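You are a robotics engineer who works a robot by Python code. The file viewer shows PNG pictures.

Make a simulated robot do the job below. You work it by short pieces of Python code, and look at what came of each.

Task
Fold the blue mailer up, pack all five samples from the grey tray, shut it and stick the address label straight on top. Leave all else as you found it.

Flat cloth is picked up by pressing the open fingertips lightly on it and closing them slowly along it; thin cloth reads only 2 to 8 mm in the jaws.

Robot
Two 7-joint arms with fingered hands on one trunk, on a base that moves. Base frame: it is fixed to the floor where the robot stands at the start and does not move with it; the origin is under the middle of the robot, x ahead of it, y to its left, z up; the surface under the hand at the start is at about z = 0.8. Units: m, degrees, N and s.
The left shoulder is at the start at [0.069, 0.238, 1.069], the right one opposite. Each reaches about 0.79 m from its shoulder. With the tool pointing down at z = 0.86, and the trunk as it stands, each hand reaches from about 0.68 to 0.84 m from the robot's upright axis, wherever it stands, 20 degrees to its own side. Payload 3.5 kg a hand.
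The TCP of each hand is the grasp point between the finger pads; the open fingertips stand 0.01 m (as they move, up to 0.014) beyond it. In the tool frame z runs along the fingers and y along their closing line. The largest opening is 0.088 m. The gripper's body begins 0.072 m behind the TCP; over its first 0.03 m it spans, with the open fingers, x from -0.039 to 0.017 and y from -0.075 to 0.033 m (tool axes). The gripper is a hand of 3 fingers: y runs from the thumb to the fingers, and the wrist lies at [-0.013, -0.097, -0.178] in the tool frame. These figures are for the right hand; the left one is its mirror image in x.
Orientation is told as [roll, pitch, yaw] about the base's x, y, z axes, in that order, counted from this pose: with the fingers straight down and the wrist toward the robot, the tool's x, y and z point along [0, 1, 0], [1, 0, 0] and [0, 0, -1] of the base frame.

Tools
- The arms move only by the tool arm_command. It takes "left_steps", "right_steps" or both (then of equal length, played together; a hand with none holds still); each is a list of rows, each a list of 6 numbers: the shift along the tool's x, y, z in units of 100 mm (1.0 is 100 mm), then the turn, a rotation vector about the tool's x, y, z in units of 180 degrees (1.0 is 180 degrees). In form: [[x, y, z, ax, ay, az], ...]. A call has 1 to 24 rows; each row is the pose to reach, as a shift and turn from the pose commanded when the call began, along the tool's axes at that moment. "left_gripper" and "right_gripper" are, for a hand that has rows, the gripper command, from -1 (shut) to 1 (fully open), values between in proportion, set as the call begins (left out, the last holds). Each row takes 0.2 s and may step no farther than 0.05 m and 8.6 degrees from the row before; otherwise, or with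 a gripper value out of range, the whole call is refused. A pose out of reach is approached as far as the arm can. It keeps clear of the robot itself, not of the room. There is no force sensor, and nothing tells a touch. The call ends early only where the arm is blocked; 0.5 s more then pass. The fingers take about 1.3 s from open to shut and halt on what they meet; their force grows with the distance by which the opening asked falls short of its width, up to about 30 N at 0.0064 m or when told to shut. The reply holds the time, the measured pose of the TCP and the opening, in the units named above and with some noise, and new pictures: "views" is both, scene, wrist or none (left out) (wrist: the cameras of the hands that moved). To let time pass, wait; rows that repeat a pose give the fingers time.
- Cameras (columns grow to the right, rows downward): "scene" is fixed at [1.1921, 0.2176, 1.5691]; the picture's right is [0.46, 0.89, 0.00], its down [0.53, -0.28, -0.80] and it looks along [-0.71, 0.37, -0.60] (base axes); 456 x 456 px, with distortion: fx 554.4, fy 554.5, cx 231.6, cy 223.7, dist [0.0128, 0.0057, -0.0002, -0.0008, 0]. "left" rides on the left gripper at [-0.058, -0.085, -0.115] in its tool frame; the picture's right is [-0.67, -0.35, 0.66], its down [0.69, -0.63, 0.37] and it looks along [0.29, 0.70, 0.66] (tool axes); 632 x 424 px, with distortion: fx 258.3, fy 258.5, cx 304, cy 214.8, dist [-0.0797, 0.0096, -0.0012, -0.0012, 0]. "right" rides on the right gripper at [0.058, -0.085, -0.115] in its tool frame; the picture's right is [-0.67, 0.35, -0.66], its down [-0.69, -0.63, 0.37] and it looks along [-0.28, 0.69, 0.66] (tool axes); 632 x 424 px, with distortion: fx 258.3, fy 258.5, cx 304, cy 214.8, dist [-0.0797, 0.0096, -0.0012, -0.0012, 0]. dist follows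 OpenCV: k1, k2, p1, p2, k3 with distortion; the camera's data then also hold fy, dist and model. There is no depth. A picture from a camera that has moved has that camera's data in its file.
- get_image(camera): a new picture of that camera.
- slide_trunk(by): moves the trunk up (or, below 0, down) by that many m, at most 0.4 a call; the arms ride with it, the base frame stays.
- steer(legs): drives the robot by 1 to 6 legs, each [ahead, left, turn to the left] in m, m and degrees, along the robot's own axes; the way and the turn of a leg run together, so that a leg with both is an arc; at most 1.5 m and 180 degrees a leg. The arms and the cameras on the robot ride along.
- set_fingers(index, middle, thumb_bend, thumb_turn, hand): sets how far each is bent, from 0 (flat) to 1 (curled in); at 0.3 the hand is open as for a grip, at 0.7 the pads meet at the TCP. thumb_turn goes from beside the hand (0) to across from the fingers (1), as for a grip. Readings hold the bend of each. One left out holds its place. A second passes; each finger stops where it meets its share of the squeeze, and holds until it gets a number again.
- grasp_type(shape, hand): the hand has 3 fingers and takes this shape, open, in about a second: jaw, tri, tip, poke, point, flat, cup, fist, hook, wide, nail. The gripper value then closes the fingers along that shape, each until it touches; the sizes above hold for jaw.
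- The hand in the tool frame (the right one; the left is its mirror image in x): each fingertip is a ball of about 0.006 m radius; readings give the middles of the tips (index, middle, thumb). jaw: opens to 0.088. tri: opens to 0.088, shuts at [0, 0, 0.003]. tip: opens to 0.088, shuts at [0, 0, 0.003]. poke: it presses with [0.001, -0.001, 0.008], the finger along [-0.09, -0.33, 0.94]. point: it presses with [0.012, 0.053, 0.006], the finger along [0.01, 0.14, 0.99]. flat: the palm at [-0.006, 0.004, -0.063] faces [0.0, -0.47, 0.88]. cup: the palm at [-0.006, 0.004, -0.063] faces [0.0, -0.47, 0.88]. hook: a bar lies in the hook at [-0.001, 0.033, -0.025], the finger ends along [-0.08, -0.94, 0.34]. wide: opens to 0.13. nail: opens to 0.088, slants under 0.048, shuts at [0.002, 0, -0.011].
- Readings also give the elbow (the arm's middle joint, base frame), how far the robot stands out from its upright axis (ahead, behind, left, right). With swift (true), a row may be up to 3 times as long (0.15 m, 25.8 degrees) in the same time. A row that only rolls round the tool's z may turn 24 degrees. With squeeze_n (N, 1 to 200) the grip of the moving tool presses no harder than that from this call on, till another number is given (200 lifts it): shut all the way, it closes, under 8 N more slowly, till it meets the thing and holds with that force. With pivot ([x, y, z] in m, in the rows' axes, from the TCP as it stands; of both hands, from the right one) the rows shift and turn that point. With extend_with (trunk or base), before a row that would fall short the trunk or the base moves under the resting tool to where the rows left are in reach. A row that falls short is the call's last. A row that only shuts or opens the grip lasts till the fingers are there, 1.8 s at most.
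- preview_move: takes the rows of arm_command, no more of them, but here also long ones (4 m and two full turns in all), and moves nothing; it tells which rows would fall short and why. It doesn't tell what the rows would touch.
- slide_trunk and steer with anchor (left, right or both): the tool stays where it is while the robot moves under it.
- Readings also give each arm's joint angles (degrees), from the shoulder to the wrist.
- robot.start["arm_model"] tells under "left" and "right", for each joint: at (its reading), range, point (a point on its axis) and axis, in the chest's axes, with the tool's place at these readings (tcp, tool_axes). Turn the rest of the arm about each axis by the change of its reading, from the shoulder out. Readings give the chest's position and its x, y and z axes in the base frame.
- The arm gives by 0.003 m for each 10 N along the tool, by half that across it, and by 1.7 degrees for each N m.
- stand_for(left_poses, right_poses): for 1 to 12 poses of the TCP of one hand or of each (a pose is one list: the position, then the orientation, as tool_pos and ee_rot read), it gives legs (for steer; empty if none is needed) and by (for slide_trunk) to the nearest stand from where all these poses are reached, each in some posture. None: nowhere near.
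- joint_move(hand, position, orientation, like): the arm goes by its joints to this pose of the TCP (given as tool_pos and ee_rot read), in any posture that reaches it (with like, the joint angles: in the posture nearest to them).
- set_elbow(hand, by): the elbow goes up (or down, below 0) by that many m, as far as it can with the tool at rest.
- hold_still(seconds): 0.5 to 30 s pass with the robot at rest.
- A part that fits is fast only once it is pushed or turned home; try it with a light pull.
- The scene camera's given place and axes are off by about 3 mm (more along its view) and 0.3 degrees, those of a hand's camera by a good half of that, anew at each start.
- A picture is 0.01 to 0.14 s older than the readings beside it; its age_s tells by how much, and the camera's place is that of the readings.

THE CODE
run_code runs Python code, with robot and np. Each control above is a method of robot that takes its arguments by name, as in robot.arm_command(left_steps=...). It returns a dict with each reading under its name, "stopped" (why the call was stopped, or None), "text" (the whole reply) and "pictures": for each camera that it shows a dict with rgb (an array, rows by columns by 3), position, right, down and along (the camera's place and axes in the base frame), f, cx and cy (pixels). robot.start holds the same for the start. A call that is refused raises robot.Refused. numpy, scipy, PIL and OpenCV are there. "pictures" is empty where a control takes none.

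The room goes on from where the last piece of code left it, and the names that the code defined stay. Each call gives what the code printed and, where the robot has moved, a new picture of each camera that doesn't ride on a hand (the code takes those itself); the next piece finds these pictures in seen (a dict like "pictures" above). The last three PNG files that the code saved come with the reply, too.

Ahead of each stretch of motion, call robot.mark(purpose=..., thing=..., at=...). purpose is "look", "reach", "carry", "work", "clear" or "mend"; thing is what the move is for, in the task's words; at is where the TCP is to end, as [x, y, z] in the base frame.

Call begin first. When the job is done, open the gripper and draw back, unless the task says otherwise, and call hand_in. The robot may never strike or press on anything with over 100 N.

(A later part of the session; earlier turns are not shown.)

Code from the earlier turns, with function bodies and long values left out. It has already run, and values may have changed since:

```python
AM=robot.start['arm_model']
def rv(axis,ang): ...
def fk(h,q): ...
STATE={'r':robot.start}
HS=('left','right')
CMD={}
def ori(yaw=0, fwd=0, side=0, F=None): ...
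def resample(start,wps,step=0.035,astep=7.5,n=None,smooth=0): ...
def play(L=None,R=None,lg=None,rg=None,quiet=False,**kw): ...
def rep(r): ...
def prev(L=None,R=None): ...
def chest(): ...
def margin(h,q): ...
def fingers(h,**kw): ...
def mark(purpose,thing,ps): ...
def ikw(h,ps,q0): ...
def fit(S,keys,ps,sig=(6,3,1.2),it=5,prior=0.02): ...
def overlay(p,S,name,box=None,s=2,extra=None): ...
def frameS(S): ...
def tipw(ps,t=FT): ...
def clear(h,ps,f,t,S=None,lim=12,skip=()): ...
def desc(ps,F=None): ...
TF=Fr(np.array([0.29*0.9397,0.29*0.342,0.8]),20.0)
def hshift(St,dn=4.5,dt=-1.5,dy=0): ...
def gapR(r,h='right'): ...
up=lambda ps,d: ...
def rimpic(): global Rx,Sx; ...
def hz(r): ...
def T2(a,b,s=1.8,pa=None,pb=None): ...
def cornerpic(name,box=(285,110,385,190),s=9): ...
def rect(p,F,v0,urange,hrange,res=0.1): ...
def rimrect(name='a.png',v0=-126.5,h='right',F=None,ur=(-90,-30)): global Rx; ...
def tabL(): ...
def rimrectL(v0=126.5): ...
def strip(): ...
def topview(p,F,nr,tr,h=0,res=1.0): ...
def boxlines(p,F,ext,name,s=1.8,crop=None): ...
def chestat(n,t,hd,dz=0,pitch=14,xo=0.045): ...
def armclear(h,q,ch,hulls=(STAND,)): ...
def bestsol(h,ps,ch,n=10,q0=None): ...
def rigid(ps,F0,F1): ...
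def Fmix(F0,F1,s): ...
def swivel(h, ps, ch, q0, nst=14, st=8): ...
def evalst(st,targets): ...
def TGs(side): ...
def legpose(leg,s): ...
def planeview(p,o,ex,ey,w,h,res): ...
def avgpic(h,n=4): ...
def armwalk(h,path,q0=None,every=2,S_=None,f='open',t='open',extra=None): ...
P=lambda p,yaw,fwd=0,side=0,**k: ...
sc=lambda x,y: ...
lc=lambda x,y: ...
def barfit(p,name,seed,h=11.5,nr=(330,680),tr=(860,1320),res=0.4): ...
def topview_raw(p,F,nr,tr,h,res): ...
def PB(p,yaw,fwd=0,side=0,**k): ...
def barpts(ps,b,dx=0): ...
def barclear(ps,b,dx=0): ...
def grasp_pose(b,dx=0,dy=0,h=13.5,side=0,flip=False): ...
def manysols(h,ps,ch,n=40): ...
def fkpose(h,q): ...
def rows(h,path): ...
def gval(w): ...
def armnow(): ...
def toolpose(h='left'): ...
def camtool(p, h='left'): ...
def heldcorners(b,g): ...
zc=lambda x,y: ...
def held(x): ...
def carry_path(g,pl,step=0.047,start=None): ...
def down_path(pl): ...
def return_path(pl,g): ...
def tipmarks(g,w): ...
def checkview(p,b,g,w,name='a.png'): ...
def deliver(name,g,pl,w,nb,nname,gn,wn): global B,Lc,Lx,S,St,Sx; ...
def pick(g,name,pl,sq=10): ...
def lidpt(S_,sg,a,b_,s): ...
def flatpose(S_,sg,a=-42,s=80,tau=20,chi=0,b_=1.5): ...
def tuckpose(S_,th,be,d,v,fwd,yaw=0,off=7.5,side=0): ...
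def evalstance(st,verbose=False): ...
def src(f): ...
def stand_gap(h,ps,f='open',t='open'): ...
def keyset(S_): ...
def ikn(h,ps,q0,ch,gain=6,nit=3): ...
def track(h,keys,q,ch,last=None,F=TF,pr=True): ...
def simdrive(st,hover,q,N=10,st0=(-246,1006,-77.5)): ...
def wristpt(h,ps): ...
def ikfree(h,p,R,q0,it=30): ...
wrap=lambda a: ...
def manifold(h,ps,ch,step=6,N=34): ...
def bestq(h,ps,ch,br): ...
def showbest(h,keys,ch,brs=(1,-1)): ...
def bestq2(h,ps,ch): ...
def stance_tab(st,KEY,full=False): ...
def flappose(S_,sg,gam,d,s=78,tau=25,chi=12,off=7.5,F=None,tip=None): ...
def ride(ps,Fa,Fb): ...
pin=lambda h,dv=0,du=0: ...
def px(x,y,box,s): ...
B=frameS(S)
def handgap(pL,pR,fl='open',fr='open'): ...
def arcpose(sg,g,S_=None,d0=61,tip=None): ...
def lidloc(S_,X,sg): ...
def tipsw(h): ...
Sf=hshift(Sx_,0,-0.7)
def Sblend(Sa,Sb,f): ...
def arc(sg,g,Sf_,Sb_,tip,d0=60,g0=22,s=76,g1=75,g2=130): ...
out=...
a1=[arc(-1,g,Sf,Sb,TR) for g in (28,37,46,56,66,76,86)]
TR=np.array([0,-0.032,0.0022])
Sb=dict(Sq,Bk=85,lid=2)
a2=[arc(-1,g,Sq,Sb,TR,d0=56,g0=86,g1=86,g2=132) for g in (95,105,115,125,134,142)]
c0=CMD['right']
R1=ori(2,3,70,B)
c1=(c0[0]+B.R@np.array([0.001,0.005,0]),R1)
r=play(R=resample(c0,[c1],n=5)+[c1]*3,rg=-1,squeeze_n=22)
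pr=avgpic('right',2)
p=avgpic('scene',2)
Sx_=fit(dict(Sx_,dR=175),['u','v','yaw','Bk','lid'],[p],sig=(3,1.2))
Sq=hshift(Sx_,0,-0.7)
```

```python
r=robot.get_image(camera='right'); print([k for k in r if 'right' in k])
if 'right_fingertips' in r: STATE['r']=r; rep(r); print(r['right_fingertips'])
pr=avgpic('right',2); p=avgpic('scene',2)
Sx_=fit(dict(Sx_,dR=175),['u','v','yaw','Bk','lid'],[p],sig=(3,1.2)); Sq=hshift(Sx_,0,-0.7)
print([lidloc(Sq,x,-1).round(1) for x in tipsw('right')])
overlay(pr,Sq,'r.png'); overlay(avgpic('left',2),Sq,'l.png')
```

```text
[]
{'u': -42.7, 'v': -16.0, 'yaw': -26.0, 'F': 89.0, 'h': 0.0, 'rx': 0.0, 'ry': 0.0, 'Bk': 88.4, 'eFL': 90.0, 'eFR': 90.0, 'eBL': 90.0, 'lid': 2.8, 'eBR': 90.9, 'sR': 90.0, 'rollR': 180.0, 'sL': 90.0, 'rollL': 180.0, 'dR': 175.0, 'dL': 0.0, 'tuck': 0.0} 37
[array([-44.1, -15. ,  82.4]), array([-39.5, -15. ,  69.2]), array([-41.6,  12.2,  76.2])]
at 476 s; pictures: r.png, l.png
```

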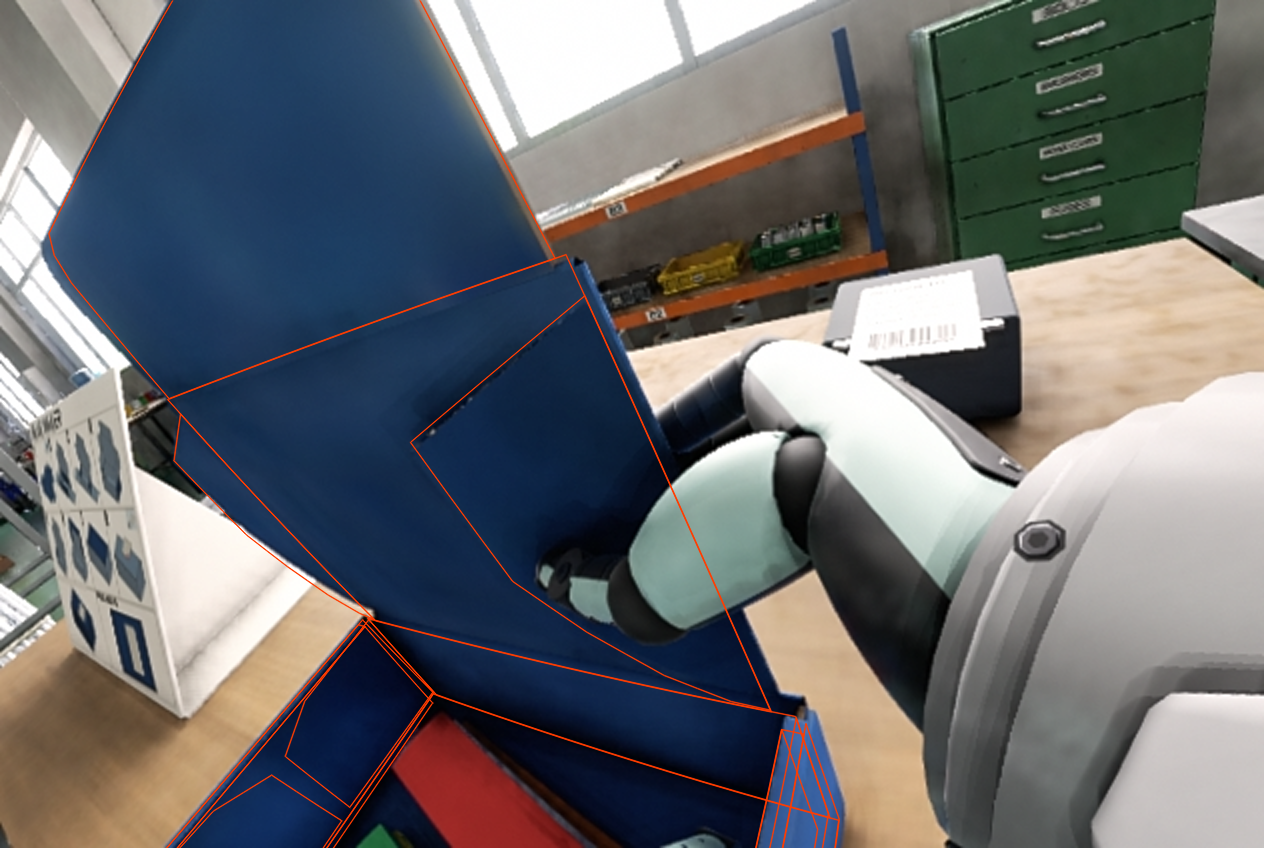

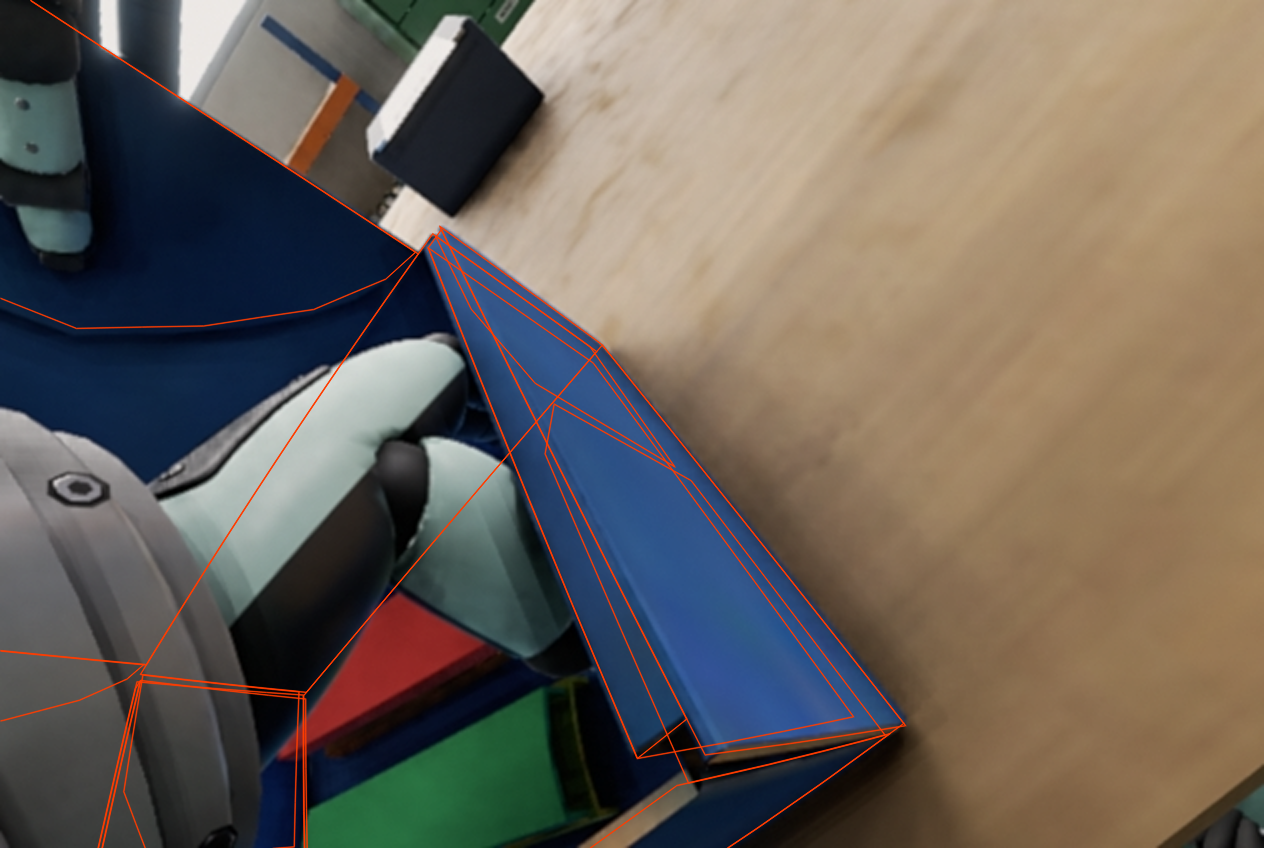

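```python
c0=CMD['right']; mv=lambda c,d:(c[0]+B.R@np.array(d)/1000,c[1])
pth=[c0,mv(c0,(0,-1,0)),mv(c0,(-1,-6,0)),mv(c0,(-4,-20,0)),mv(c0,(-6,-38,1)),mv(c0,(-8,-56,2)),mv(c0,(-14,-72,5))]
mark('clear','blue mailer right dust flap',pth[-1])
r=play(R=pth,rg=gval(56))
pr=avgpic('right',2); p=avgpic('scene',2); pl=avgpic('left',2)
Sx_=fit(dict(Sx_,dR=90,Bk=85,lid=1),['u','v','yaw','Bk','lid','dR'],[p],sig=(3,1.2)); Sq=hshift(Sx_,0,-0.7)
overlay(p,Sx_,'sc.png',box=(0,80,300,330),s=3); overlay(pr,Sq,'r.png'); overlay(pl,Sq,'l.png')
```

```text
t 478.4 stopped None base [-0.1902, 0.3616, 15.8] chest [-0.2007, 0.3581, 1.2285]
  left tcp [ -5.3 -98.5  12.7] err [ 0.1 -1.9  9.2] 0.4 w 0.0474 bend [0.49, 0.5, 0.48, 1.0] q [87, 3, -113, 72, -152, 67, -84] elb [-130.  143.  372.]
      tips [[23.2, -106.4, 9.6], [24.7, -91.4, 9.5], [-36.2, -95.8, 9.9]]
  right tcp [  70.  -145.8  161.5] err [-1.9 -0.1 -0.2] 0.3 w 0.0535 bend [0.45, 0.45, 0.47, 0.99] q [33, 47, -38, 84, 134, -31, 8] elb [-285. -427.  258.]
      tips [[102.7, -140.4, 167.3], [103.9, -144.7, 153.8], [35.0, -145.3, 159.2]]
{'u': -42.9, 'v': -15.7, 'yaw': -25.1, 'F': 89.0, 'h': 0.0, 'rx': 0.0, 'ry': 0.0, 'Bk': 83.9, 'eFL': 90.0, 'eFR': 90.0, 'eBL': 90.0, 'lid': -0.7, 'eBR': 90.9, 'sR': 90.0, 'rollR': 180.0, 'sL': 90.0, 'rollL': 180.0, 'dR': 86.5, 'dL': 0.0, 'tuck': 0.0} 14
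at 478 s; pictures: scene, sc.png, r.png, l.png
```

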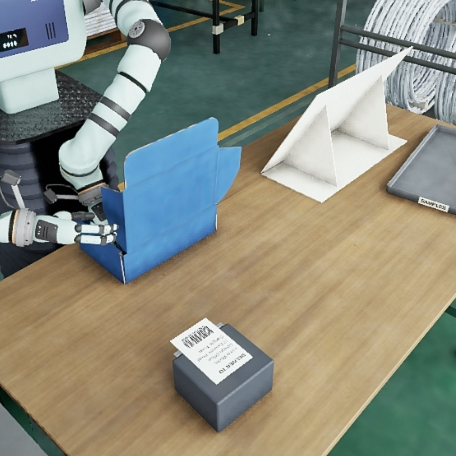

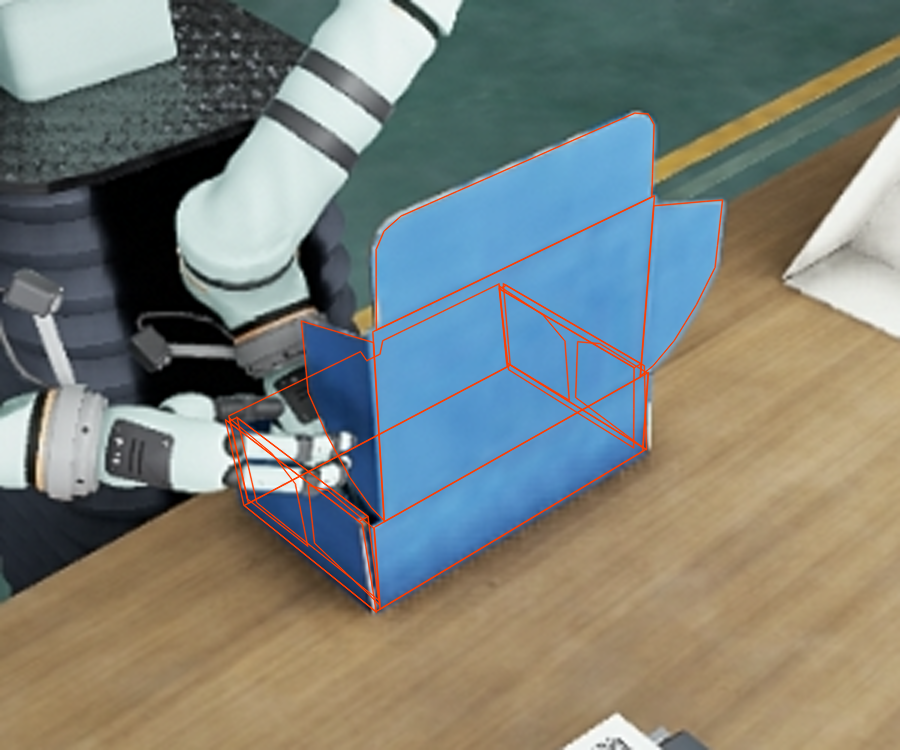

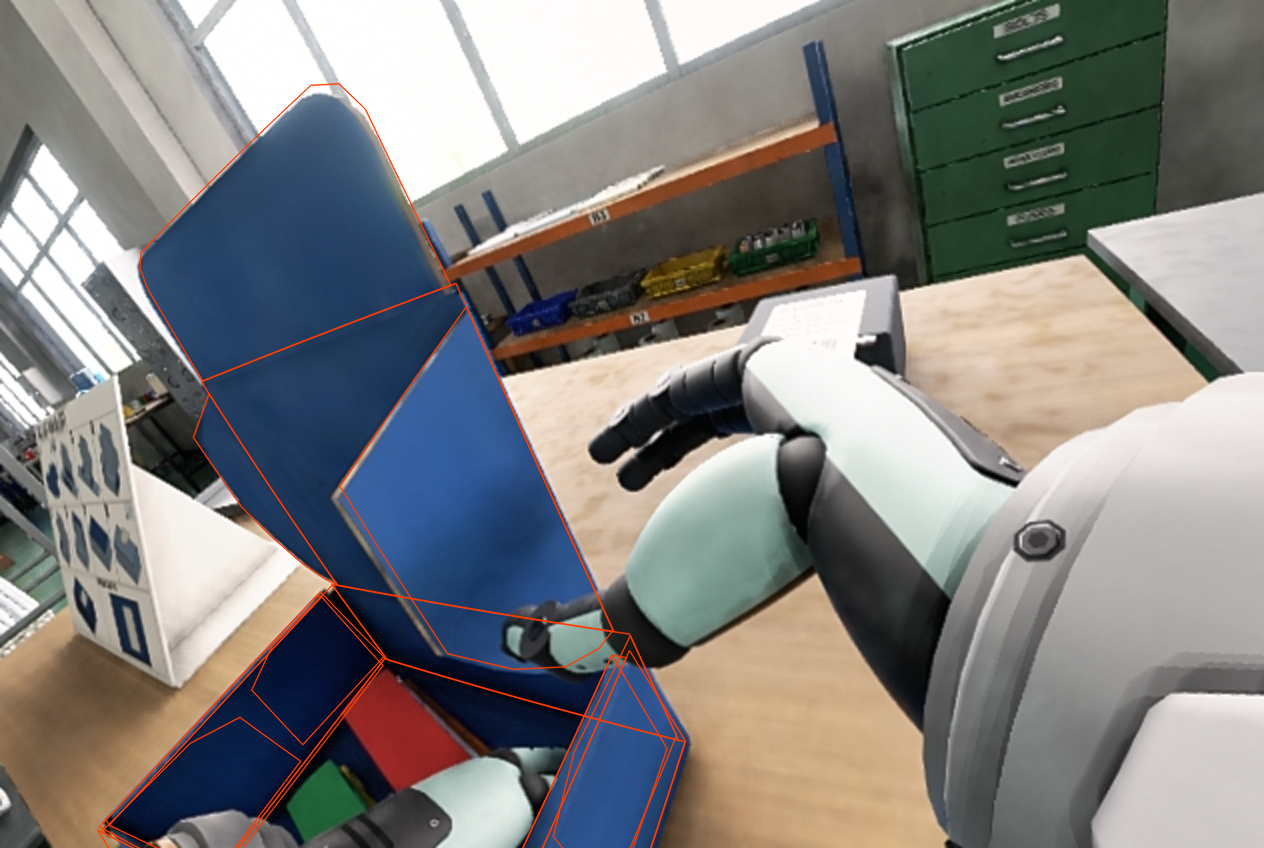

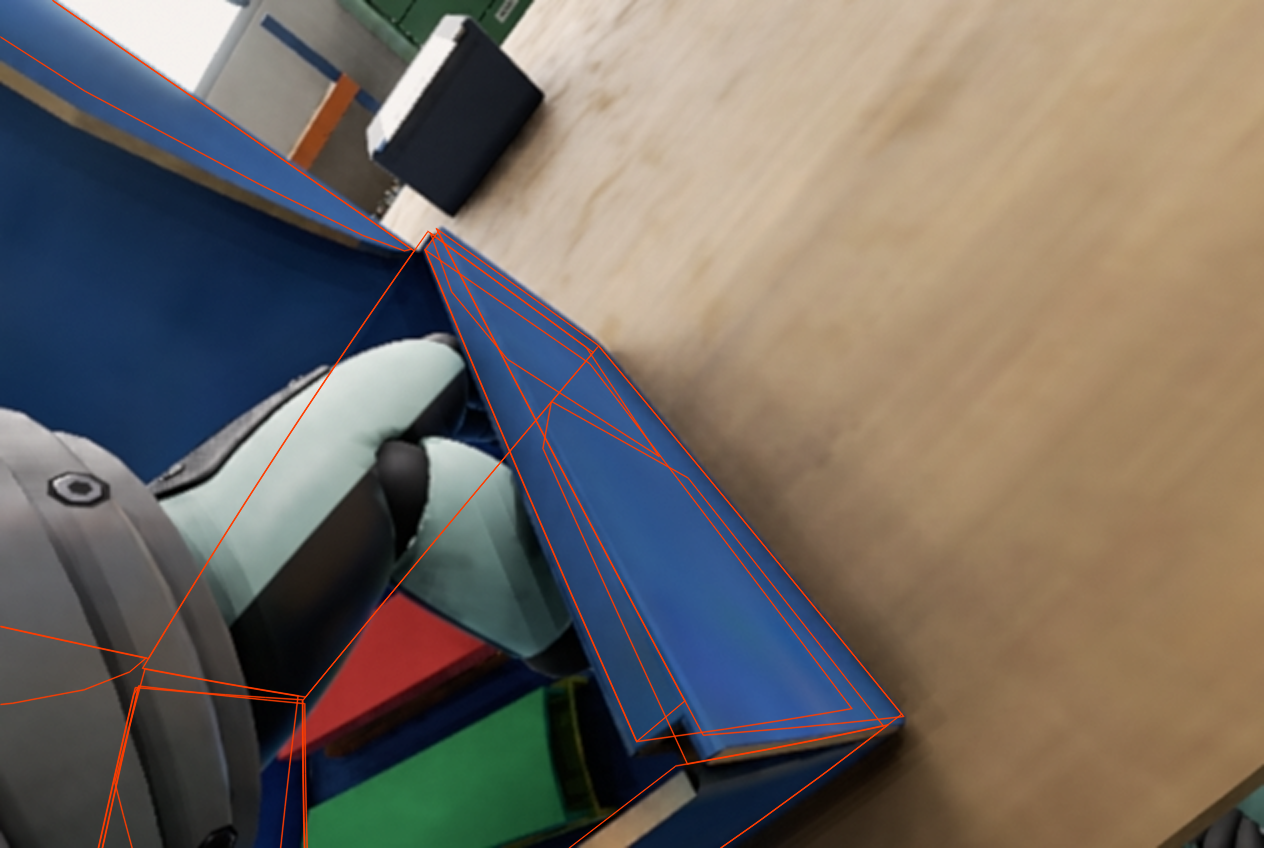

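```python
St=dict(Sx_,dR=91,lid=0); S=hshift(dict(St,yaw=-25.4),0,-0.7); B=frameS(S); print(np.round(TF.l(B.o)*1000,1),B.yaw-TF.yaw)
TL=np.array([0,-0.0355,0.0025])
SF=dict(S,Bk=91,lid=4.5); SB=dict(S,Bk=85,lid=1)
def arcL(g,d0=60):
    S_=Sblend(S,SF,np.clip(g/16,0,1)) if g<16 else Sblend(SF,SB,np.clip((g-70)/62,0,1)); f=np.clip(g/140,0,1)
    return flappose(S_,1,g,d0-7.5*np.radians(max(g-20,0)),s=76,tau=30-10*f,chi=5-9*f,tip=TL)
aL=arcL(-7); 
wl=[PB((-10,-90,50),-4,0),PB((-20,-72,110),-4,0),PB((-25,40,140),0,0,-22),PB((-5,170,158),4,0,-48),PB((60,208,160),5,0,-58),(aL[0]+B.R@np.array([0.002,0.028,0.003]),aL[1])]
pinR=lambda h,v=-84,u=-12: PB((u,v,h),-10,0)
wr=[PB((35,-165,160),0,2,60),PB((-25,-160,140),-6,0,30),PB((-36,-120,118),-10,0,8),pinR(104,-80,-30),pinR(72,-78,-13),pinR(22)]
pl_=resample(CMD['left'],wl,step=0.033,astep=7,smooth=1); pr0=resample(CMD['right'],wr,step=0.028,astep=7,smooth=1)
print(len(pl_),len(pr0))
pr_=[CMD['right']]*0+resample(CMD['right'],wr,n=len(pl_)+0,smooth=1)
for i,(a,b) in enumerate(zip(pl_,pr_)): print(i,np.round(B.l(a[0])*1000).astype(int).tolist(),np.round(B.l(b[0])*1000).astype(int).tolist(),handgap(a,b),'L',clear('left',a,'open','open',S,lim=3),'R',clear('right',b,'open','open',S,lim=3))
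prev(pl_,pr_)
```

```text
[118.3 377.5   0. ] -2.3999999999999986
16 14
0 [-9, -92, 35] [52, -156, 161] ('palm', 'thtip', 55) L  R 
1 [-13, -84, 67] [35, -162, 159] ('th', 'thtip', 55) L  R 
2 [-17, -72, 94] [22, -164, 156] ('th', 'thtip', 66) L  R 
3 [-20, -51, 113] [11, -163, 152] ('cam', 'cam', 86) L  R 
4 [-22, -21, 124] [0, -162, 148] ('cam', 'cam', 105) L  R 
5 [-24, 10, 132] [-12, -161, 144] ('cam', 'cam', 130) L  R 
6 [-23, 42, 139] [-21, -158, 140] ('cam', 'cam', 155) L  R 
7 [-20, 74, 145] [-27, -151, 135] ('cam', 'cam', 179) L  R 
8 [-15, 106, 149] [-30, -142, 130] ('cam', 'cam', 201) L  R 
9 [-10, 138, 154] [-33, -132, 124] ('cam', 'cam', 222) L  R 
10 [1, 166, 157] [-34, -118, 118] ('thtip', 'cam', 229) L  R 
11 [23, 186, 159] [-32, -99, 109] ('thtip', 'cam', 220) L  R 
12 [52, 200, 159] [-25, -84, 95] ('thtip', 'cam', 214) L  R 
13 [82, 206, 159] [-17, -79, 74] ('thtip', 'cam', 221) L  R 
14 [115, 206, 158] [-13, -81, 48] ('thtip', 'cam', 236) L  R 
15 [147, 205, 156] [-12, -84, 22] ('thtip', 'cam', 258) L  R 
left hand would fall short: row 6, 7, 8, 9, 10, 11, 12, 13, 14, 15, 16 (row 6: joint 5 at its end (1 is at the shoulder); short by 0.004 m and 1.0 degrees; another posture of the arm reaches the last pose; with extend_with the robot looks for a place from which the rows are in reach)
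left fingertips at the last pose, as now bent (base frame): [[0.362, 0.741, 0.959], [0.359, 0.747, 0.947], [0.306, 0.72, 0.955]]
right fingertips at the last pose, as now bent (base frame): [[0.301, 0.42, 0.818], [0.303, 0.406, 0.818], [0.234, 0.406, 0.819]]
at 478 s; pictures: scene
```

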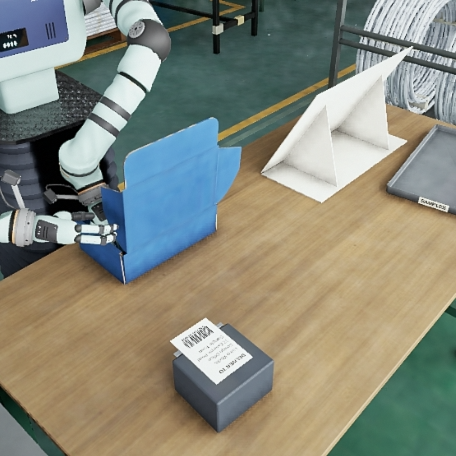

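```python
def trk(h,path,q,every=3,pr=True):
    mm=999; okk=True; ch=chest(); Q=[]
    for i,p_ in enumerate(path):
        q,ok=ikw(h,p_,q); mm=min(mm,margin(h,q)); okk&=bool(ok); Q.append(q)
        if pr and (i%every==0 or i==len(path)-1): print('  ',i,np.round(q).astype(int).tolist(),'' if ok else 'FAIL',np.round(B.l(ch[0]+ch[1]@fk(h,q)[2][3])*1000).astype(int).tolist())
    return Q,mm,okk
q0=np.array(STATE['r']['left_joint angles']); ch=chest()
M=[q for q in manifold('left',CMD['left'],ch) if q[5]>0 and q[2]<20 and margin('left',q)>2]
M.sort(key=lambda q:(ch[0]+ch[1]@fk('left',q)[2][3])[2])
for q in M[::2]: print(np.round(q).astype(int).tolist(),np.round(B.l(ch[0]+ch[1]@fk('left',q)[2][3])*1000).astype(int).tolist())
arcs=[arcL(g) for g in (0,8,16,30,45,60,75,90,105,120,133,142)]
tk=lambda th,be,fw,yw=-10,v=-35: tuckpose(dict(S,Bk=90),th,be,52,v,fw,yw)[0]
back=[PB((70,150,160),0,0,-70),PB((40,150,250),-5,0,-45),PB((50,40,345),-12,0,-10),tuckpose(S,96,0,52,-35,0,-15)[0]]+[tk(th,0,20*(1-th/90)) for th in (75,60,45,30,15,0)]+[tk(12,72,35),tk(27,104,35)]
print('as is'); trk('left',pl_+arcs,q0)
for z in (0.32,0.27):
    qs=min(M,key=lambda q:abs((ch[0]+ch[1]@fk('left',q)[2][3])[2]-0.8-z)); print('elbow',z,qs.round())
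    Q,mm,ok=trk('left',pl_+arcs+resample(arcs[-1],back,step=0.04),qs,every=4); print(mm,ok)
```

```text
[41, -4, -52, 69, -159, 88, -91] [-242, 172, 195]
[45, -1, -59, 70, -153, 88, -85] [-223, 181, 208]
[50, 2, -65, 70, -147, 88, -79] [-204, 187, 223]
[55, 4, -72, 70, -142, 87, -74] [-187, 190, 242]
[60, 5, -80, 70, -136, 84, -68] [-171, 189, 262]
[66, 6, -87, 70, -131, 82, -63] [-157, 184, 285]
[72, 6, -95, 70, -127, 78, -59] [-146, 176, 308]
[77, 5, -102, 70, -123, 74, -54] [-139, 165, 331]
[83, 3, -110, 70, -119, 69, -51] [-135, 150, 353]
[88, 1, -117, 70, -115, 63, -47] [-135, 133, 374]
[93, -2, -124, 70, -112, 58, -44] [-139, 113, 392]
[98, -6, -131, 69, -108, 51, -41] [-147, 93, 408]
[102, -10, -138, 69, -105, 45, -38] [-158, 72, 420]
as is
   0 [90, 6, -113, 78, -152, 69, -84]  [-125, 150, 394]
   3 [99, 21, -110, 100, -154, 72, -79]  [-109, 208, 463]
   6 [89, 50, -103, 117, -160, 57, -73] FAIL [-135, 364, 459]
   9 [27, 60, -41, 120, -154, 47, -110]  [-296, 481, 289]
   12 [33, 68, -49, 101, -97, 13, -135]  [-287, 497, 331]
   15 [36, 47, -32, 75, -90, 35, -166] FAIL [-243, 430, 269]
   18 [30, 50, -32, 87, -93, 30, -158]  [-273, 446, 260]
   21 [25, 49, -32, 93, -93, 28, -158]  [-291, 447, 247]
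   24 [29, 44, -33, 90, -91, 29, -161]  [-273, 422, 235]
   27 [33, 36, -31, 82, -90, 35, -168] FAIL [-250, 386, 224]
elbow 0.32 [  74.    6.  -98.   70. -125.   76.  -57.]
   0 [94, 4, -117, 78, -148, 65, -80]  [-127, 139, 407]
   4 [101, 28, -114, 108, -158, 66, -66]  [-110, 242, 485]
   8 [35, 57, -47, 120, -158, 57, -112] FAIL [-264, 464, 292]
   12 [34, 68, -51, 101, -96, 12, -134]  [-285, 498, 335]
   16 [36, 46, -33, 77, -92, 33, -164]  [-242, 423, 262]
   20 [26, 50, -32, 92, -93, 29, -158]  [-288, 449, 251]
   24 [29, 43, -33, 90, -91, 29, -161]  [-273, 422, 235]
   28 [28, 40, -27, 86, -88, 35, -170]  [-274, 410, 223]
   32 [39, 64, -36, 110, -116, 45, -135]  [-260, 484, 337]
   36 [77, 56, -56, 109, -137, 80, -134]  [-157, 405, 437]
   40 [91, 30, -69, 74, -140, 82, -149]  [-108, 263, 456]
   44 [92, 32, -76, 97, -156, 92, -126]  [-109, 270, 462]
   48 [124, 12, -124, 119, -162, 78, -53]  [-152, 132, 570]
   52 [126, -16, -138, 108, -162, 89, -33] FAIL [-208, 18, 506]
   53 [130, -16, -138, 109, -162, 89, -32] FAIL [-217, 14, 522]
2.0920860965932775 False
elbow 0.27 [  63.    6.  -83.   70. -134.   83.  -66.]
   0 [85, 8, -106, 78, -158, 74, -90]  [-125, 166, 373]
   4 [96, 30, -109, 108, -160, 70, -73]  [-108, 259, 463]
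   8 [34, 56, -46, 121, -160, 58, -111] FAIL [-266, 462, 287]
   12 [33, 68, -49, 101, -97, 14, -135]  [-288, 497, 330]
   16 [36, 46, -33, 77, -91, 33, -164]  [-242, 423, 263]
   20 [26, 50, -32, 92, -93, 28, -158]  [-288, 449, 251]
   24 [29, 44, -33, 90, -91, 29, -161]  [-273, 422, 235]
   28 [28, 40, -27, 86, -88, 35, -170]  [-274, 410, 223]
   32 [39, 64, -36, 110, -116, 45, -135]  [-260, 484, 337]
   36 [77, 56, -56, 109, -137, 80, -134]  [-157, 405, 437]
   40 [91, 30, -69, 74, -140, 82, -149]  [-108, 263, 456]
   44 [92, 32, -76, 97, -156, 92, -126]  [-109, 270, 462]
   48 [124, 12, -124, 119, -162, 78, -53]  [-152, 132, 570]
   52 [126, -16, -138, 108, -162, 89, -33] FAIL [-208, 18, 506]
   53 [130, -16, -138, 109, -162, 89, -32] FAIL [-217, 14, 522]
2.089459784804774 False
at 478 s; pictures: none, as the robot has not moved
```

```python
for h in HS:
    A=np.array(AM[h]['axis']); Pp=np.array(AM[h]['point']); print(h,[round(float(np.degrees(np.arccos(A[i]@A[i+1]))),1) for i in range(6)],np.round(np.linalg.norm(np.diff(Pp,axis=0),axis=1),3))
def follow(h,ps,ch,q,step=6,N=40):
    cp,cr=ch; p=cr.T@(ps[0]-cp); R=cr.T@ps[1]; out=[np.array(q,float)]
    for sg in (1,-1):
        qq=np.array(q,float); last=None
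        for i in range(N):
            P_,R_,pts,axs=fk(h,qq); J=np.r_[np.cross(axs,P_-pts).T,0.3*axs.T]; n_=np.linalg.svd(J)[2][-1]
            if last is None: n_=n_*sg*np.sign(n_[2])
            elif n_@last<0: n_=-n_
            last=n_; qq,ok=ikfree(h,p,R,qq+step*n_,6)
            if not ok: break
            out.append(qq) if sg>0 else out.insert(0,qq)
    return out
SEEDS=[[50,40,-60,85,a,b,c] for a,b,c in ((60,-50,70),(120,-50,10),(-120,50,-110),(-100,50,-160),(0,-60,90),(60,50,90),(-140,80,-70))]
def allsols(h,ps,ch):
    cp,cr=ch; p=cr.T@(ps[0]-cp); R=cr.T@ps[1]; out=[]
    for q0 in SEEDS:
        q,ok=ikfree(h,p,R,q0,60)
        if not ok: continue
        q=wrap(q)
        if q[3]<0 or any(np.abs(wrap(q-x)).max()<6 for x in out): continue
        out+=[wrap(x) for x in follow(h,ps,ch,q)]
    return [q for q in out if q[2]<20 and margin(h,q)>0]
def showsol(h,keys,ch=None):
    ch=ch or chest()
    for nm,ps in keys:
        Q=allsols(h,ps,ch); o=[]
        for cond in (lambda q:q[4]<-50,lambda q:q[4]>=-50):
            QQ=[q for q in Q if cond(q)]
            if not QQ: o.append('none'); continue
            q=max(QQ,key=lambda q:margin(h,q)); o.append('%s m%d e%s'%(np.round(q).astype(int).tolist(),margin(h,q),np.round(B.l(ch[0]+ch[1]@fk(h,q)[2][3])*1000).astype(int).tolist()))
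        print(' ',h[0],nm,' | '.join(o))
showsol('left',[('now',CMD['left']),('hov',PB((-25,40,150),0,0,-22)),('f0',arcL(0)),('f90',arcL(90)),('f142',arcL(142)),('t90',back[3]),('t45',tk(45,0,10)),('t0',tk(0,0,20)),('anv',tk(12,72,35)),('ent',tk(27,104,35)),('stop',PB((97,75,62),-70,25))])
showsol('right',[('now',CMD['right']),('pin',pinR(10)),('stop',PB((97,-75,62),70,25)),('t90',tuckpose(S,96,0,52,35,0,15)[0]),('t45',tk(45,0,10,10,35)),('t0',tk(0,0,20,10,35)),('anv',tk(12,72,35,10,35)),('ent',tk(27,104,35,10,35))])
```

```text
left [90.0, 90.0, 90.0, 90.0, 60.0, 60.0] [0.067 0.09  0.213 0.096 0.194 0.055]
right [90.0, 90.0, 90.0, 90.0, 60.0, 60.0] [0.067 0.09  0.213 0.096 0.194 0.055]
  l now [94, -2, -125, 70, -142, 57, -74] m20 e[-140, 111, 394] | [69, 6, -91, 70, 51, -80, 119] m29 e[-151, 181, 296]
  l hov none | [19, 2, -19, 119, 41, -108, 73] m25 e[-323, 237, 143]
  l f0 [72, 60, -100, 78, -116, -19, -73] m46 e[-179, 431, 404] | [34, 42, -26, 77, 101, -38, 35] m63 e[-247, 412, 247]
  l f90 [58, 63, -85, 94, -110, -15, -93] m50 e[-211, 456, 367] | [20, 30, -13, 92, 92, -49, 40] m51 e[-306, 376, 183]
  l f142 [68, 53, -96, 82, -111, -25, -77] m51 e[-169, 410, 375] | [60, 53, -82, 82, 35, 18, 107] m61 e[-185, 419, 346]
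  l t90 [114, 19, -115, 56, -89, 49, -143] m28 e[-127, 179, 540] | [102, 22, -90, 57, 97, -65, 68] m45 e[-112, 206, 493]
  l t45 [132, 21, -124, 113, -142, 57, -63] m22 e[-170, 167, 624] | [53, 11, -45, 112, 56, -132, 104] m31 e[-175, 233, 249]
  l t0 [132, -18, -140, 113, -160, 72, -18] m4 e[-230, 5, 525] | [21, 8, -57, 114, 3, -100, 86] m29 e[-319, 253, 145]
  l anv none | [20, 12, -63, 110, -20, -85, 92] m34 e[-327, 273, 143]
  l ent none | [23, 11, -58, 111, -15, -86, 87] m33 e[-309, 264, 149]
  l stop [54, 39, -65, 63, -52, 38, 87] m60 e[-178, 364, 290] | [63, 41, -84, 63, -20, 32, 71] m60 e[-158, 363, 327]
  r now [68, 59, -99, 84, -115, -32, -73] m47 e[-211, -438, 386] | [56, 59, -80, 84, 24, 24, 111] m60 e[-234, -449, 349]
  r pin [99, 16, -137, 96, -157, 58, -48] m7 e[-123, -205, 446] | [36, 25, -57, 97, 35, -97, 104] m47 e[-260, -324, 199]
  r stop [56, 34, -66, 57, -53, 42, 83] m54 e[-188, -346, 289] | [67, 36, -89, 57, -16, 37, 66] m55 e[-167, -344, 330]
  r t90 [113, 16, -111, 51, -90, 51, -149] m23 e[-138, -173, 525] | [103, 17, -90, 51, 100, -64, 63] m40 e[-128, -192, 489]
  r t45 [132, 19, -124, 111, -142, 55, -64] m22 e[-183, -166, 622] | [56, 12, -48, 111, 57, -127, 103] m33 e[-179, -240, 263]
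  r t0 [133, -19, -140, 112, -162, 71, -18] m1 e[-234, -6, 525] | [22, 8, -58, 114, 3, -97, 83] m30 e[-333, -247, 144]
  r anv none | [20, 12, -63, 109, -20, -82, 89] m34 e[-342, -267, 142]
  r ent none | [26, 12, -60, 110, -12, -85, 87] m33 e[-311, -265, 154]
at 478 s; pictures: none, as the robot has not moved
```

```python
lift=resample(CMD['left'],[PB((-10,-90,50),-4,0),PB((-22,-72,118),-4,0)],step=0.033,smooth=1)
Q,_,_=trk('left',lift,q0,pr=False); qa=Q[-1]; print(qa.round())
pre=PB((40,205,170),5,0,-60)
cands=[q for q in follow('left',pre,ch,ikfree('left',ch[1].T@(pre[0]-ch[0]),ch[1].T@pre[1],[72,60,-100,78,-116,-19,-73],60)[0]) if margin('left',q)>20]
for q in cands[::2]: print(np.round(q).astype(int).tolist(),np.round(B.l(ch[0]+ch[1]@fk('left',q)[2][3])*1000).astype(int).tolist(),round(np.linalg.norm(q-qa)))
qb=min(cands,key=lambda q:np.linalg.norm(q-qa)); print('qb',qb.round())
jp=[fkpose('left',qa+(qb-qa)*s_) for s_ in np.linspace(0,1,11)[1:]]
for p_ in jp: print(desc(p_),clear('left',p_,'open','open',S,lim=25))
rest=resample(pre,[(aL[0]+B.R@np.array([0.002,0.028,0.003]),aL[1]),aL],step=0.03,smooth=1)
Q,mm,ok=trk('left',jp+rest+arcs,qa,every=2); print(mm,ok)
prev(lift+jp+rest)
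```

```text
[ 101.   15. -109.   95. -149.   75.  -84.]
[85, 73, -124, 103, -77, -33, -105] [-212, 466, 472] 145
[80, 75, -116, 104, -81, -28, -107] [-223, 477, 459] 140
[74, 76, -108, 104, -84, -23, -108] [-233, 485, 447] 137
[68, 77, -99, 104, -88, -19, -109] [-243, 492, 433] 135
[61, 77, -91, 104, -92, -15, -109] [-252, 497, 420] 133
[56, 77, -83, 104, -98, -11, -107] [-260, 501, 408] 131
[51, 77, -77, 104, -105, -8, -103] [-267, 504, 397] 128
[48, 76, -73, 104, -114, -6, -97] [-271, 505, 390] 125
[46, 76, -70, 104, -123, -4, -90] [-274, 506, 385] 123
[45, 76, -69, 104, -131, -4, -82] [-276, 506, 382] 122
[44, 75, -68, 104, -140, -3, -74] [-277, 506, 379] 122
qb [  44.   76.  -68.  104. -136.   -3.  -78.]
([-21.0, -70.0, 112.0], [[0.05, 0.99, -0.14], [0.99, -0.07, -0.09], [-0.1, -0.14, -0.99]]) 
([-15.0, -63.0, 110.0], [[0.02, 0.96, -0.28], [0.98, -0.07, -0.16], [-0.18, -0.28, -0.95]]) 
([-6.0, -50.0, 112.0], [[-0.02, 0.91, -0.41], [0.98, -0.07, -0.21], [-0.22, -0.41, -0.89]]) 
([5.0, -30.0, 116.0], [[-0.07, 0.85, -0.53], [0.97, -0.06, -0.23], [-0.23, -0.53, -0.82]]) lid:mid 21,idx 24
([18.0, -2.0, 121.0], [[-0.1, 0.77, -0.62], [0.97, -0.05, -0.23], [-0.21, -0.63, -0.75]]) lid:mid 10,midtip 17,idx 12,idxtip 18
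([30.0, 31.0, 128.0], [[-0.13, 0.7, -0.7], [0.98, -0.03, -0.21], [-0.17, -0.72, -0.68]]) lid:palm 24,mid -1,midtip 6,idx 1,idxtip 6
([39.0, 71.0, 136.0], [[-0.13, 0.63, -0.77], [0.98, -0.0, -0.17], [-0.11, -0.78, -0.62]]) lid:palm 22,mid -9,midtip -3,idx -7,idxtip -2 | dL:palm 19,mid -2,idx 7
([44.0, 115.0, 145.0], [[-0.12, 0.57, -0.81], [0.99, 0.03, -0.13], [-0.05, -0.82, -0.57]]) lid:mid 10,midtip -2,idx 1,idxtip -7 | dL:palm 19,mid -9,midtip -7,idx -8,idxtip -5
([45.0, 160.0, 156.0], [[-0.09, 0.52, -0.85], [1.0, 0.06, -0.07], [0.02, -0.85, -0.53]]) dL:mid -5,midtip -7,idx -8,idxtip -6
([40.0, 205.0, 170.0], [[-0.04, 0.5, -0.87], [1.0, 0.09, 0.0], [0.08, -0.86, -0.5]]) dL:midtip 22,idxtip 17
   0 [96, 21, -105, 96, -147, 67, -83]  [-108, 216, 449]
   2 [85, 33, -98, 98, -144, 50, -80]  [-113, 292, 415]
   4 [75, 46, -92, 99, -143, 34, -77]  [-140, 365, 390]
   6 [64, 58, -85, 101, -144, 18, -72]  [-185, 432, 376]
   8 [51, 70, -74, 103, -146, 4, -68]  [-245, 486, 374]
   10 [51, 73, -74, 97, -145, -7, -64]  [-255, 494, 382]
   12 [62, 65, -86, 82, -144, -15, -56]  [-211, 461, 388]
   14 [65, 59, -88, 75, -144, -15, -54]  [-187, 435, 379]
   16 [60, 63, -83, 83, -144, -11, -59]  [-208, 455, 376]
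   18 [53, 66, -76, 91, -145, -9, -64]  [-230, 472, 363]
   20 [49, 64, -72, 94, -145, -8, -67]  [-238, 473, 348]
   22 [49, 61, -72, 94, -145, -8, -67]  [-228, 461, 339]
   24 [54, 57, -76, 88, -144, -12, -63]  [-205, 439, 339]
   26 [58, 53, -79, 82, -143, -16, -59]  [-189, 421, 340]
16.939808023907318 True
every row is in reach
left fingertips at the last pose, as now bent (base frame): [[0.369, 0.714, 0.956], [0.366, 0.72, 0.944], [0.312, 0.693, 0.952]]
at 478 s; pictures: scene
```

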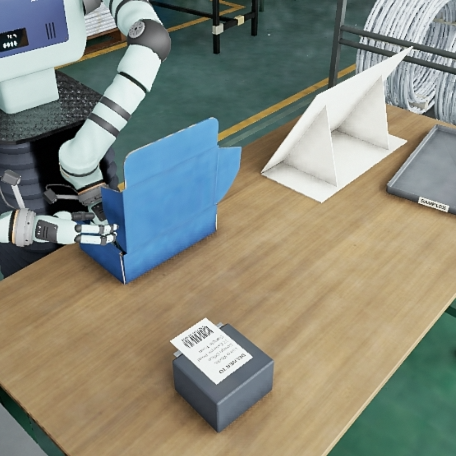

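```python
sh=[(-3,10),(-8,18),(-16,20),(-26,20),(-38,18),(-48,15),(-52,12),(-50,8),(-38,2),(-5,-3)]
jp2=[(p_[0]+B.R@np.array([du,0,dh])/1000,p_[1]) for p_,(du,dh) in zip(jp,sh)]
jp2[-1]=PB((30,203,166),5,0,-60)
aw=(aL[0]+B.R@np.array([0.002,0.028,0.003]),aL[1])
pl_=lift[:-1]+resample(lift[-2],[lift[-1]]+jp2[1:]+[PB((85,209,160),5,0,-60),aw],step=0.034,astep=7.5,smooth=1)
pr_=resample(CMD['right'],wr,n=len(pl_)-1,smooth=1); pr_=pr_+[pinR(12)]
print(len(pl_))
for i,(a,b) in enumerate(zip(pl_,pr_)): print(i,np.round(B.l(a[0])*1000).astype(int).tolist(),np.round(B.l(b[0])*1000).astype(int).tolist(),handgap(a,b),'L',clear('left',a,'open','open',S,lim=12),'R',clear('right',b,'open','open',S,lim=6))
Q,mm,ok=trk('left',pl_+[aL]+arcs,q0,every=3); print(mm,ok)
prev(pl_,pr_); prev(pl_+[aL]+arcs)
print([stand_gap('left',p_) for p_ in pl_[-4:]])
```

```text
20
0 [-8, -92, 33] [55, -155, 161] ('palm', 'thtip', 55) L F:thtip 11 | eBR:idx 7 | sR:idx 12 | rR:idx 5,th 10 | iR:idx 5,idxtip 10,th 10 R 
1 [-12, -87, 61] [39, -162, 160] ('palm', 'thtip', 54) L F:th 10,thtip 7 R 
2 [-17, -79, 90] [27, -164, 157] ('th', 'thtip', 60) L F:thtip 7 R 
3 [-21, -73, 112] [18, -164, 154] ('th', 'thtip', 70) L  R 
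4 [-23, -68, 122] [8, -163, 151] ('cam', 'cam', 66) L  R 
5 [-23, -64, 126] [-1, -162, 148] ('cam', 'cam', 68) L  R 
6 [-23, -56, 130] [-10, -161, 145] ('cam', 'cam', 79) L  R 
7 [-22, -43, 133] [-19, -160, 142] ('cam', 'cam', 97) L  R 
8 [-21, -23, 136] [-25, -155, 138] ('idxtip', 'idxtip', 113) L  R 
9 [-20, 4, 140] [-28, -148, 133] ('idxtip', 'idxtip', 133) L  R 
10 [-17, 35, 143] [-31, -139, 128] ('idxtip', 'idxtip', 158) L  R 
11 [-13, 68, 147] [-33, -130, 124] ('thtip', 'cam', 171) L  R 
12 [-8, 100, 151] [-34, -120, 119] ('thtip', 'cam', 174) L  R 
13 [0, 131, 155] [-33, -103, 112] ('thtip', 'cam', 174) L  R dR:idx 4
14 [10, 162, 159] [-29, -87, 102] ('thtip', 'cam', 172) L  R dR:mid 3
15 [26, 188, 163] [-21, -80, 86] ('thtip', 'cam', 183) L  R F:thtip 2
16 [51, 203, 163] [-15, -79, 66] ('thtip', 'cam', 199) L  R F:thtip 6
17 [82, 207, 161] [-12, -81, 44] ('thtip', 'cam', 217) L  R 
18 [114, 207, 158] [-12, -84, 22] ('thtip', 'cam', 238) L  R iR:mid 5
19 [147, 205, 156] [-12, -84, 12] ('thtip', 'cam', 258) L dL:thtip 11 R table:midtip 3,idxtip 4 | base:midtip 0,idxtip 1,thtip 3 | rR:palm 5 | iR:palm 5,mid 5
   0 [90, 5, -113, 77, -152, 69, -84]  [-126, 149, 391]
   3 [100, 15, -109, 94, -149, 74, -83]  [-113, 180, 461]
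   6 [91, 32, -100, 102, -145, 58, -80]  [-109, 274, 440]
   9 [75, 50, -91, 111, -152, 39, -69]  [-150, 387, 398]
   12 [55, 67, -78, 115, -162, 20, -59]  [-229, 474, 375]
   15 [41, 74, -64, 107, -162, 2, -56]  [-281, 505, 367]
   18 [58, 66, -80, 83, -157, -13, -47]  [-221, 468, 378]
   21 [61, 60, -82, 78, -157, -12, -46]  [-197, 443, 371]
   24 [51, 65, -73, 91, -158, -8, -52]  [-234, 473, 357]
   27 [46, 63, -68, 95, -159, -7, -55]  [-240, 469, 336]
   30 [52, 56, -72, 88, -157, -11, -52]  [-210, 440, 330]
   32 [55, 52, -75, 82, -156, -15, -49]  [-194, 422, 330]
2.0064094198802422 True
every row is in reach
left fingertips at the last pose, as now bent (base frame): [[0.362, 0.741, 0.959], [0.359, 0.747, 0.947], [0.306, 0.72, 0.955]]
right fingertips at the last pose, as now bent (base frame): [[0.301, 0.42, 0.808], [0.303, 0.406, 0.808], [0.234, 0.406, 0.809]]
every row is in reach
left fingertips at the last pose, as now bent (base frame): [[0.348, 0.604, 0.961], [0.347, 0.609, 0.948], [0.29, 0.592, 0.956]]
[('flange', 88), ('flange', 62), ('flange', 40), ('wrist', 26)]
at 478 s; pictures: scene
```

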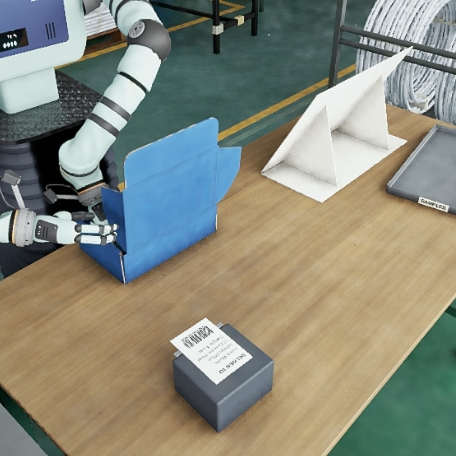

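```python
def arcL(g,d0=60):
    S_=Sblend(S,SF,np.clip(g/16,0,1)) if g<16 else Sblend(SF,SB,np.clip((g-70)/62,0,1)); f=np.clip(g/140,0,1)
    return flappose(S_,1,g,d0-7.5*np.radians(max(g-20,0)),s=76,tau=34-14*f,chi=7-11*f,tip=TL)
aL=arcL(-7); aw=(aL[0]+B.R@np.array([0.002,0.024,0.003]),aL[1])
jp3=[(p_[0],B.R@rv([0,1,0],e)@B.R.T@p_[1]) for p_,e in zip(jp2,(0,1,2,4,5,6,6,5,3,0))]
jp3[-1]=PB((30,203,166),7,0,-56)
pl_=lift[:-1]+resample(lift[-2],[lift[-1]]+jp3[1:]+[PB((85,207,160),7,0,-56)],step=0.034,astep=7.5,smooth=1)
pr_=resample(CMD['right'],wr,n=len(pl_),smooth=1)
arcs=[arcL(g) for g in (0,8,16,30,45,60,75,90,105,120,133,142)]
Q,mm,ok=trk('left',pl_+[aw,aL]+arcs,q0,every=4); print(mm,ok,[stand_gap('left',p_) for p_ in (pl_[-1],aw,aL)],min(armclear('left',q,ch)[0] for q in Q))
print([clear('left',a,'open','open',S,lim=5) for a in pl_])
txt=robot.preview_move(left_steps=rows('left',pl_),right_steps=rows('right',pr_))['text']; print(txt[:200])
if txt.startswith('every row'):
    mark('reach','blue mailer left dust flap',aL)
    r=play(pl_,pr_,lg=gval(59),squeeze_n=25)
    p=avgpic('scene',2); pl=avgpic('left',2); pr=avgpic('right',2)
    Sx_=fit(St,['u','v','yaw','Bk'],[p],sig=(3,1.2))
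    overlay(p,Sx_,'sc.png',box=(0,40,340,330),s=3); overlay(pl,S,'l.png'); overlay(pr,S,'r.png')
```

```text
0 [90, 5, -113, 77, -152, 69, -84]  [-126, 149, 391]
   4 [98, 21, -106, 98, -147, 69, -83]  [-109, 213, 460]
   8 [82, 43, -94, 105, -139, 45, -79]  [-127, 342, 416]
   12 [59, 67, -81, 113, -146, 20, -68]  [-221, 470, 386]
   16 [46, 74, -68, 103, -153, 4, -65]  [-268, 500, 376]
   20 [65, 61, -86, 81, -145, -6, -60]  [-194, 444, 386]
   24 [50, 66, -72, 95, -148, -3, -66]  [-239, 476, 356]
   28 [51, 59, -72, 92, -147, -7, -65]  [-219, 452, 337]
   31 [58, 53, -79, 82, -144, -16, -58]  [-189, 421, 339]
8.830150298231672 True [('flange', 69), ('flange', 37), ('wrist', 51)] 25.439324711536134
['rR:idx 5 | iR:idx 5', '', '', '', '', '', '', '', '', '', '', '', '', '', '', '', '', '']
every row is in reach
left fingertips at the last pose, as now bent (base frame): [[0.302, 0.724, 0.962], [0.299, 0.731, 0.951], [0.246, 0.702, 0.958]]
right fingertips at the last pose, as now bent (
t 483.7 stopped None base [-0.1902, 0.3616, 15.8] chest [-0.2, 0.362, 1.2288]
  left tcp [ 86.2 206.8 158. ] err [ 1.2 -0.2 -2. ] 0.3 w 0.0583 bend [0.44, 0.44, 0.43, 0.99] q [53, 71, -75, 96, -138, 0, -75] elb [-242.  490.  380.]
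      tips [[122.0, 205.6, 159.9], [121.2, 213.8, 149.5], [52.0, 200.1, 156.4]]
  right tcp [-10.9 -83.7  21.1] err [ 1.1  0.3 -0.9] 0.4 w 0.0532 bend [0.45, 0.45, 0.47, 0.99] q [35, 25, -55, 100, 36, -101, 104] elb [-261. -321.  198.]
      tips [[22.7, -84.5, 18.4], [20.5, -98.5, 17.9], [-44.1, -77.4, 19.2]]
{'u': -43.4, 'v': -16.2, 'yaw': -25.2, 'F': 89.0, 'h': 0.0, 'rx': 0.0, 'ry': 0.0, 'Bk': 83.4, 'eFL': 90.0, 'eFR': 90.0, 'eBL': 90.0, 'lid': 0.0, 'eBR': 90.9, 'sR': 90.0, 'rollR': 180.0, 'sL': 90.0, 'rollL': 180.0, 'dR': 91.0, 'dL': 0.0, 'tuck': 0.0} 18
at 484 s; pictures: scene, sc.png, l.png, r.png
```

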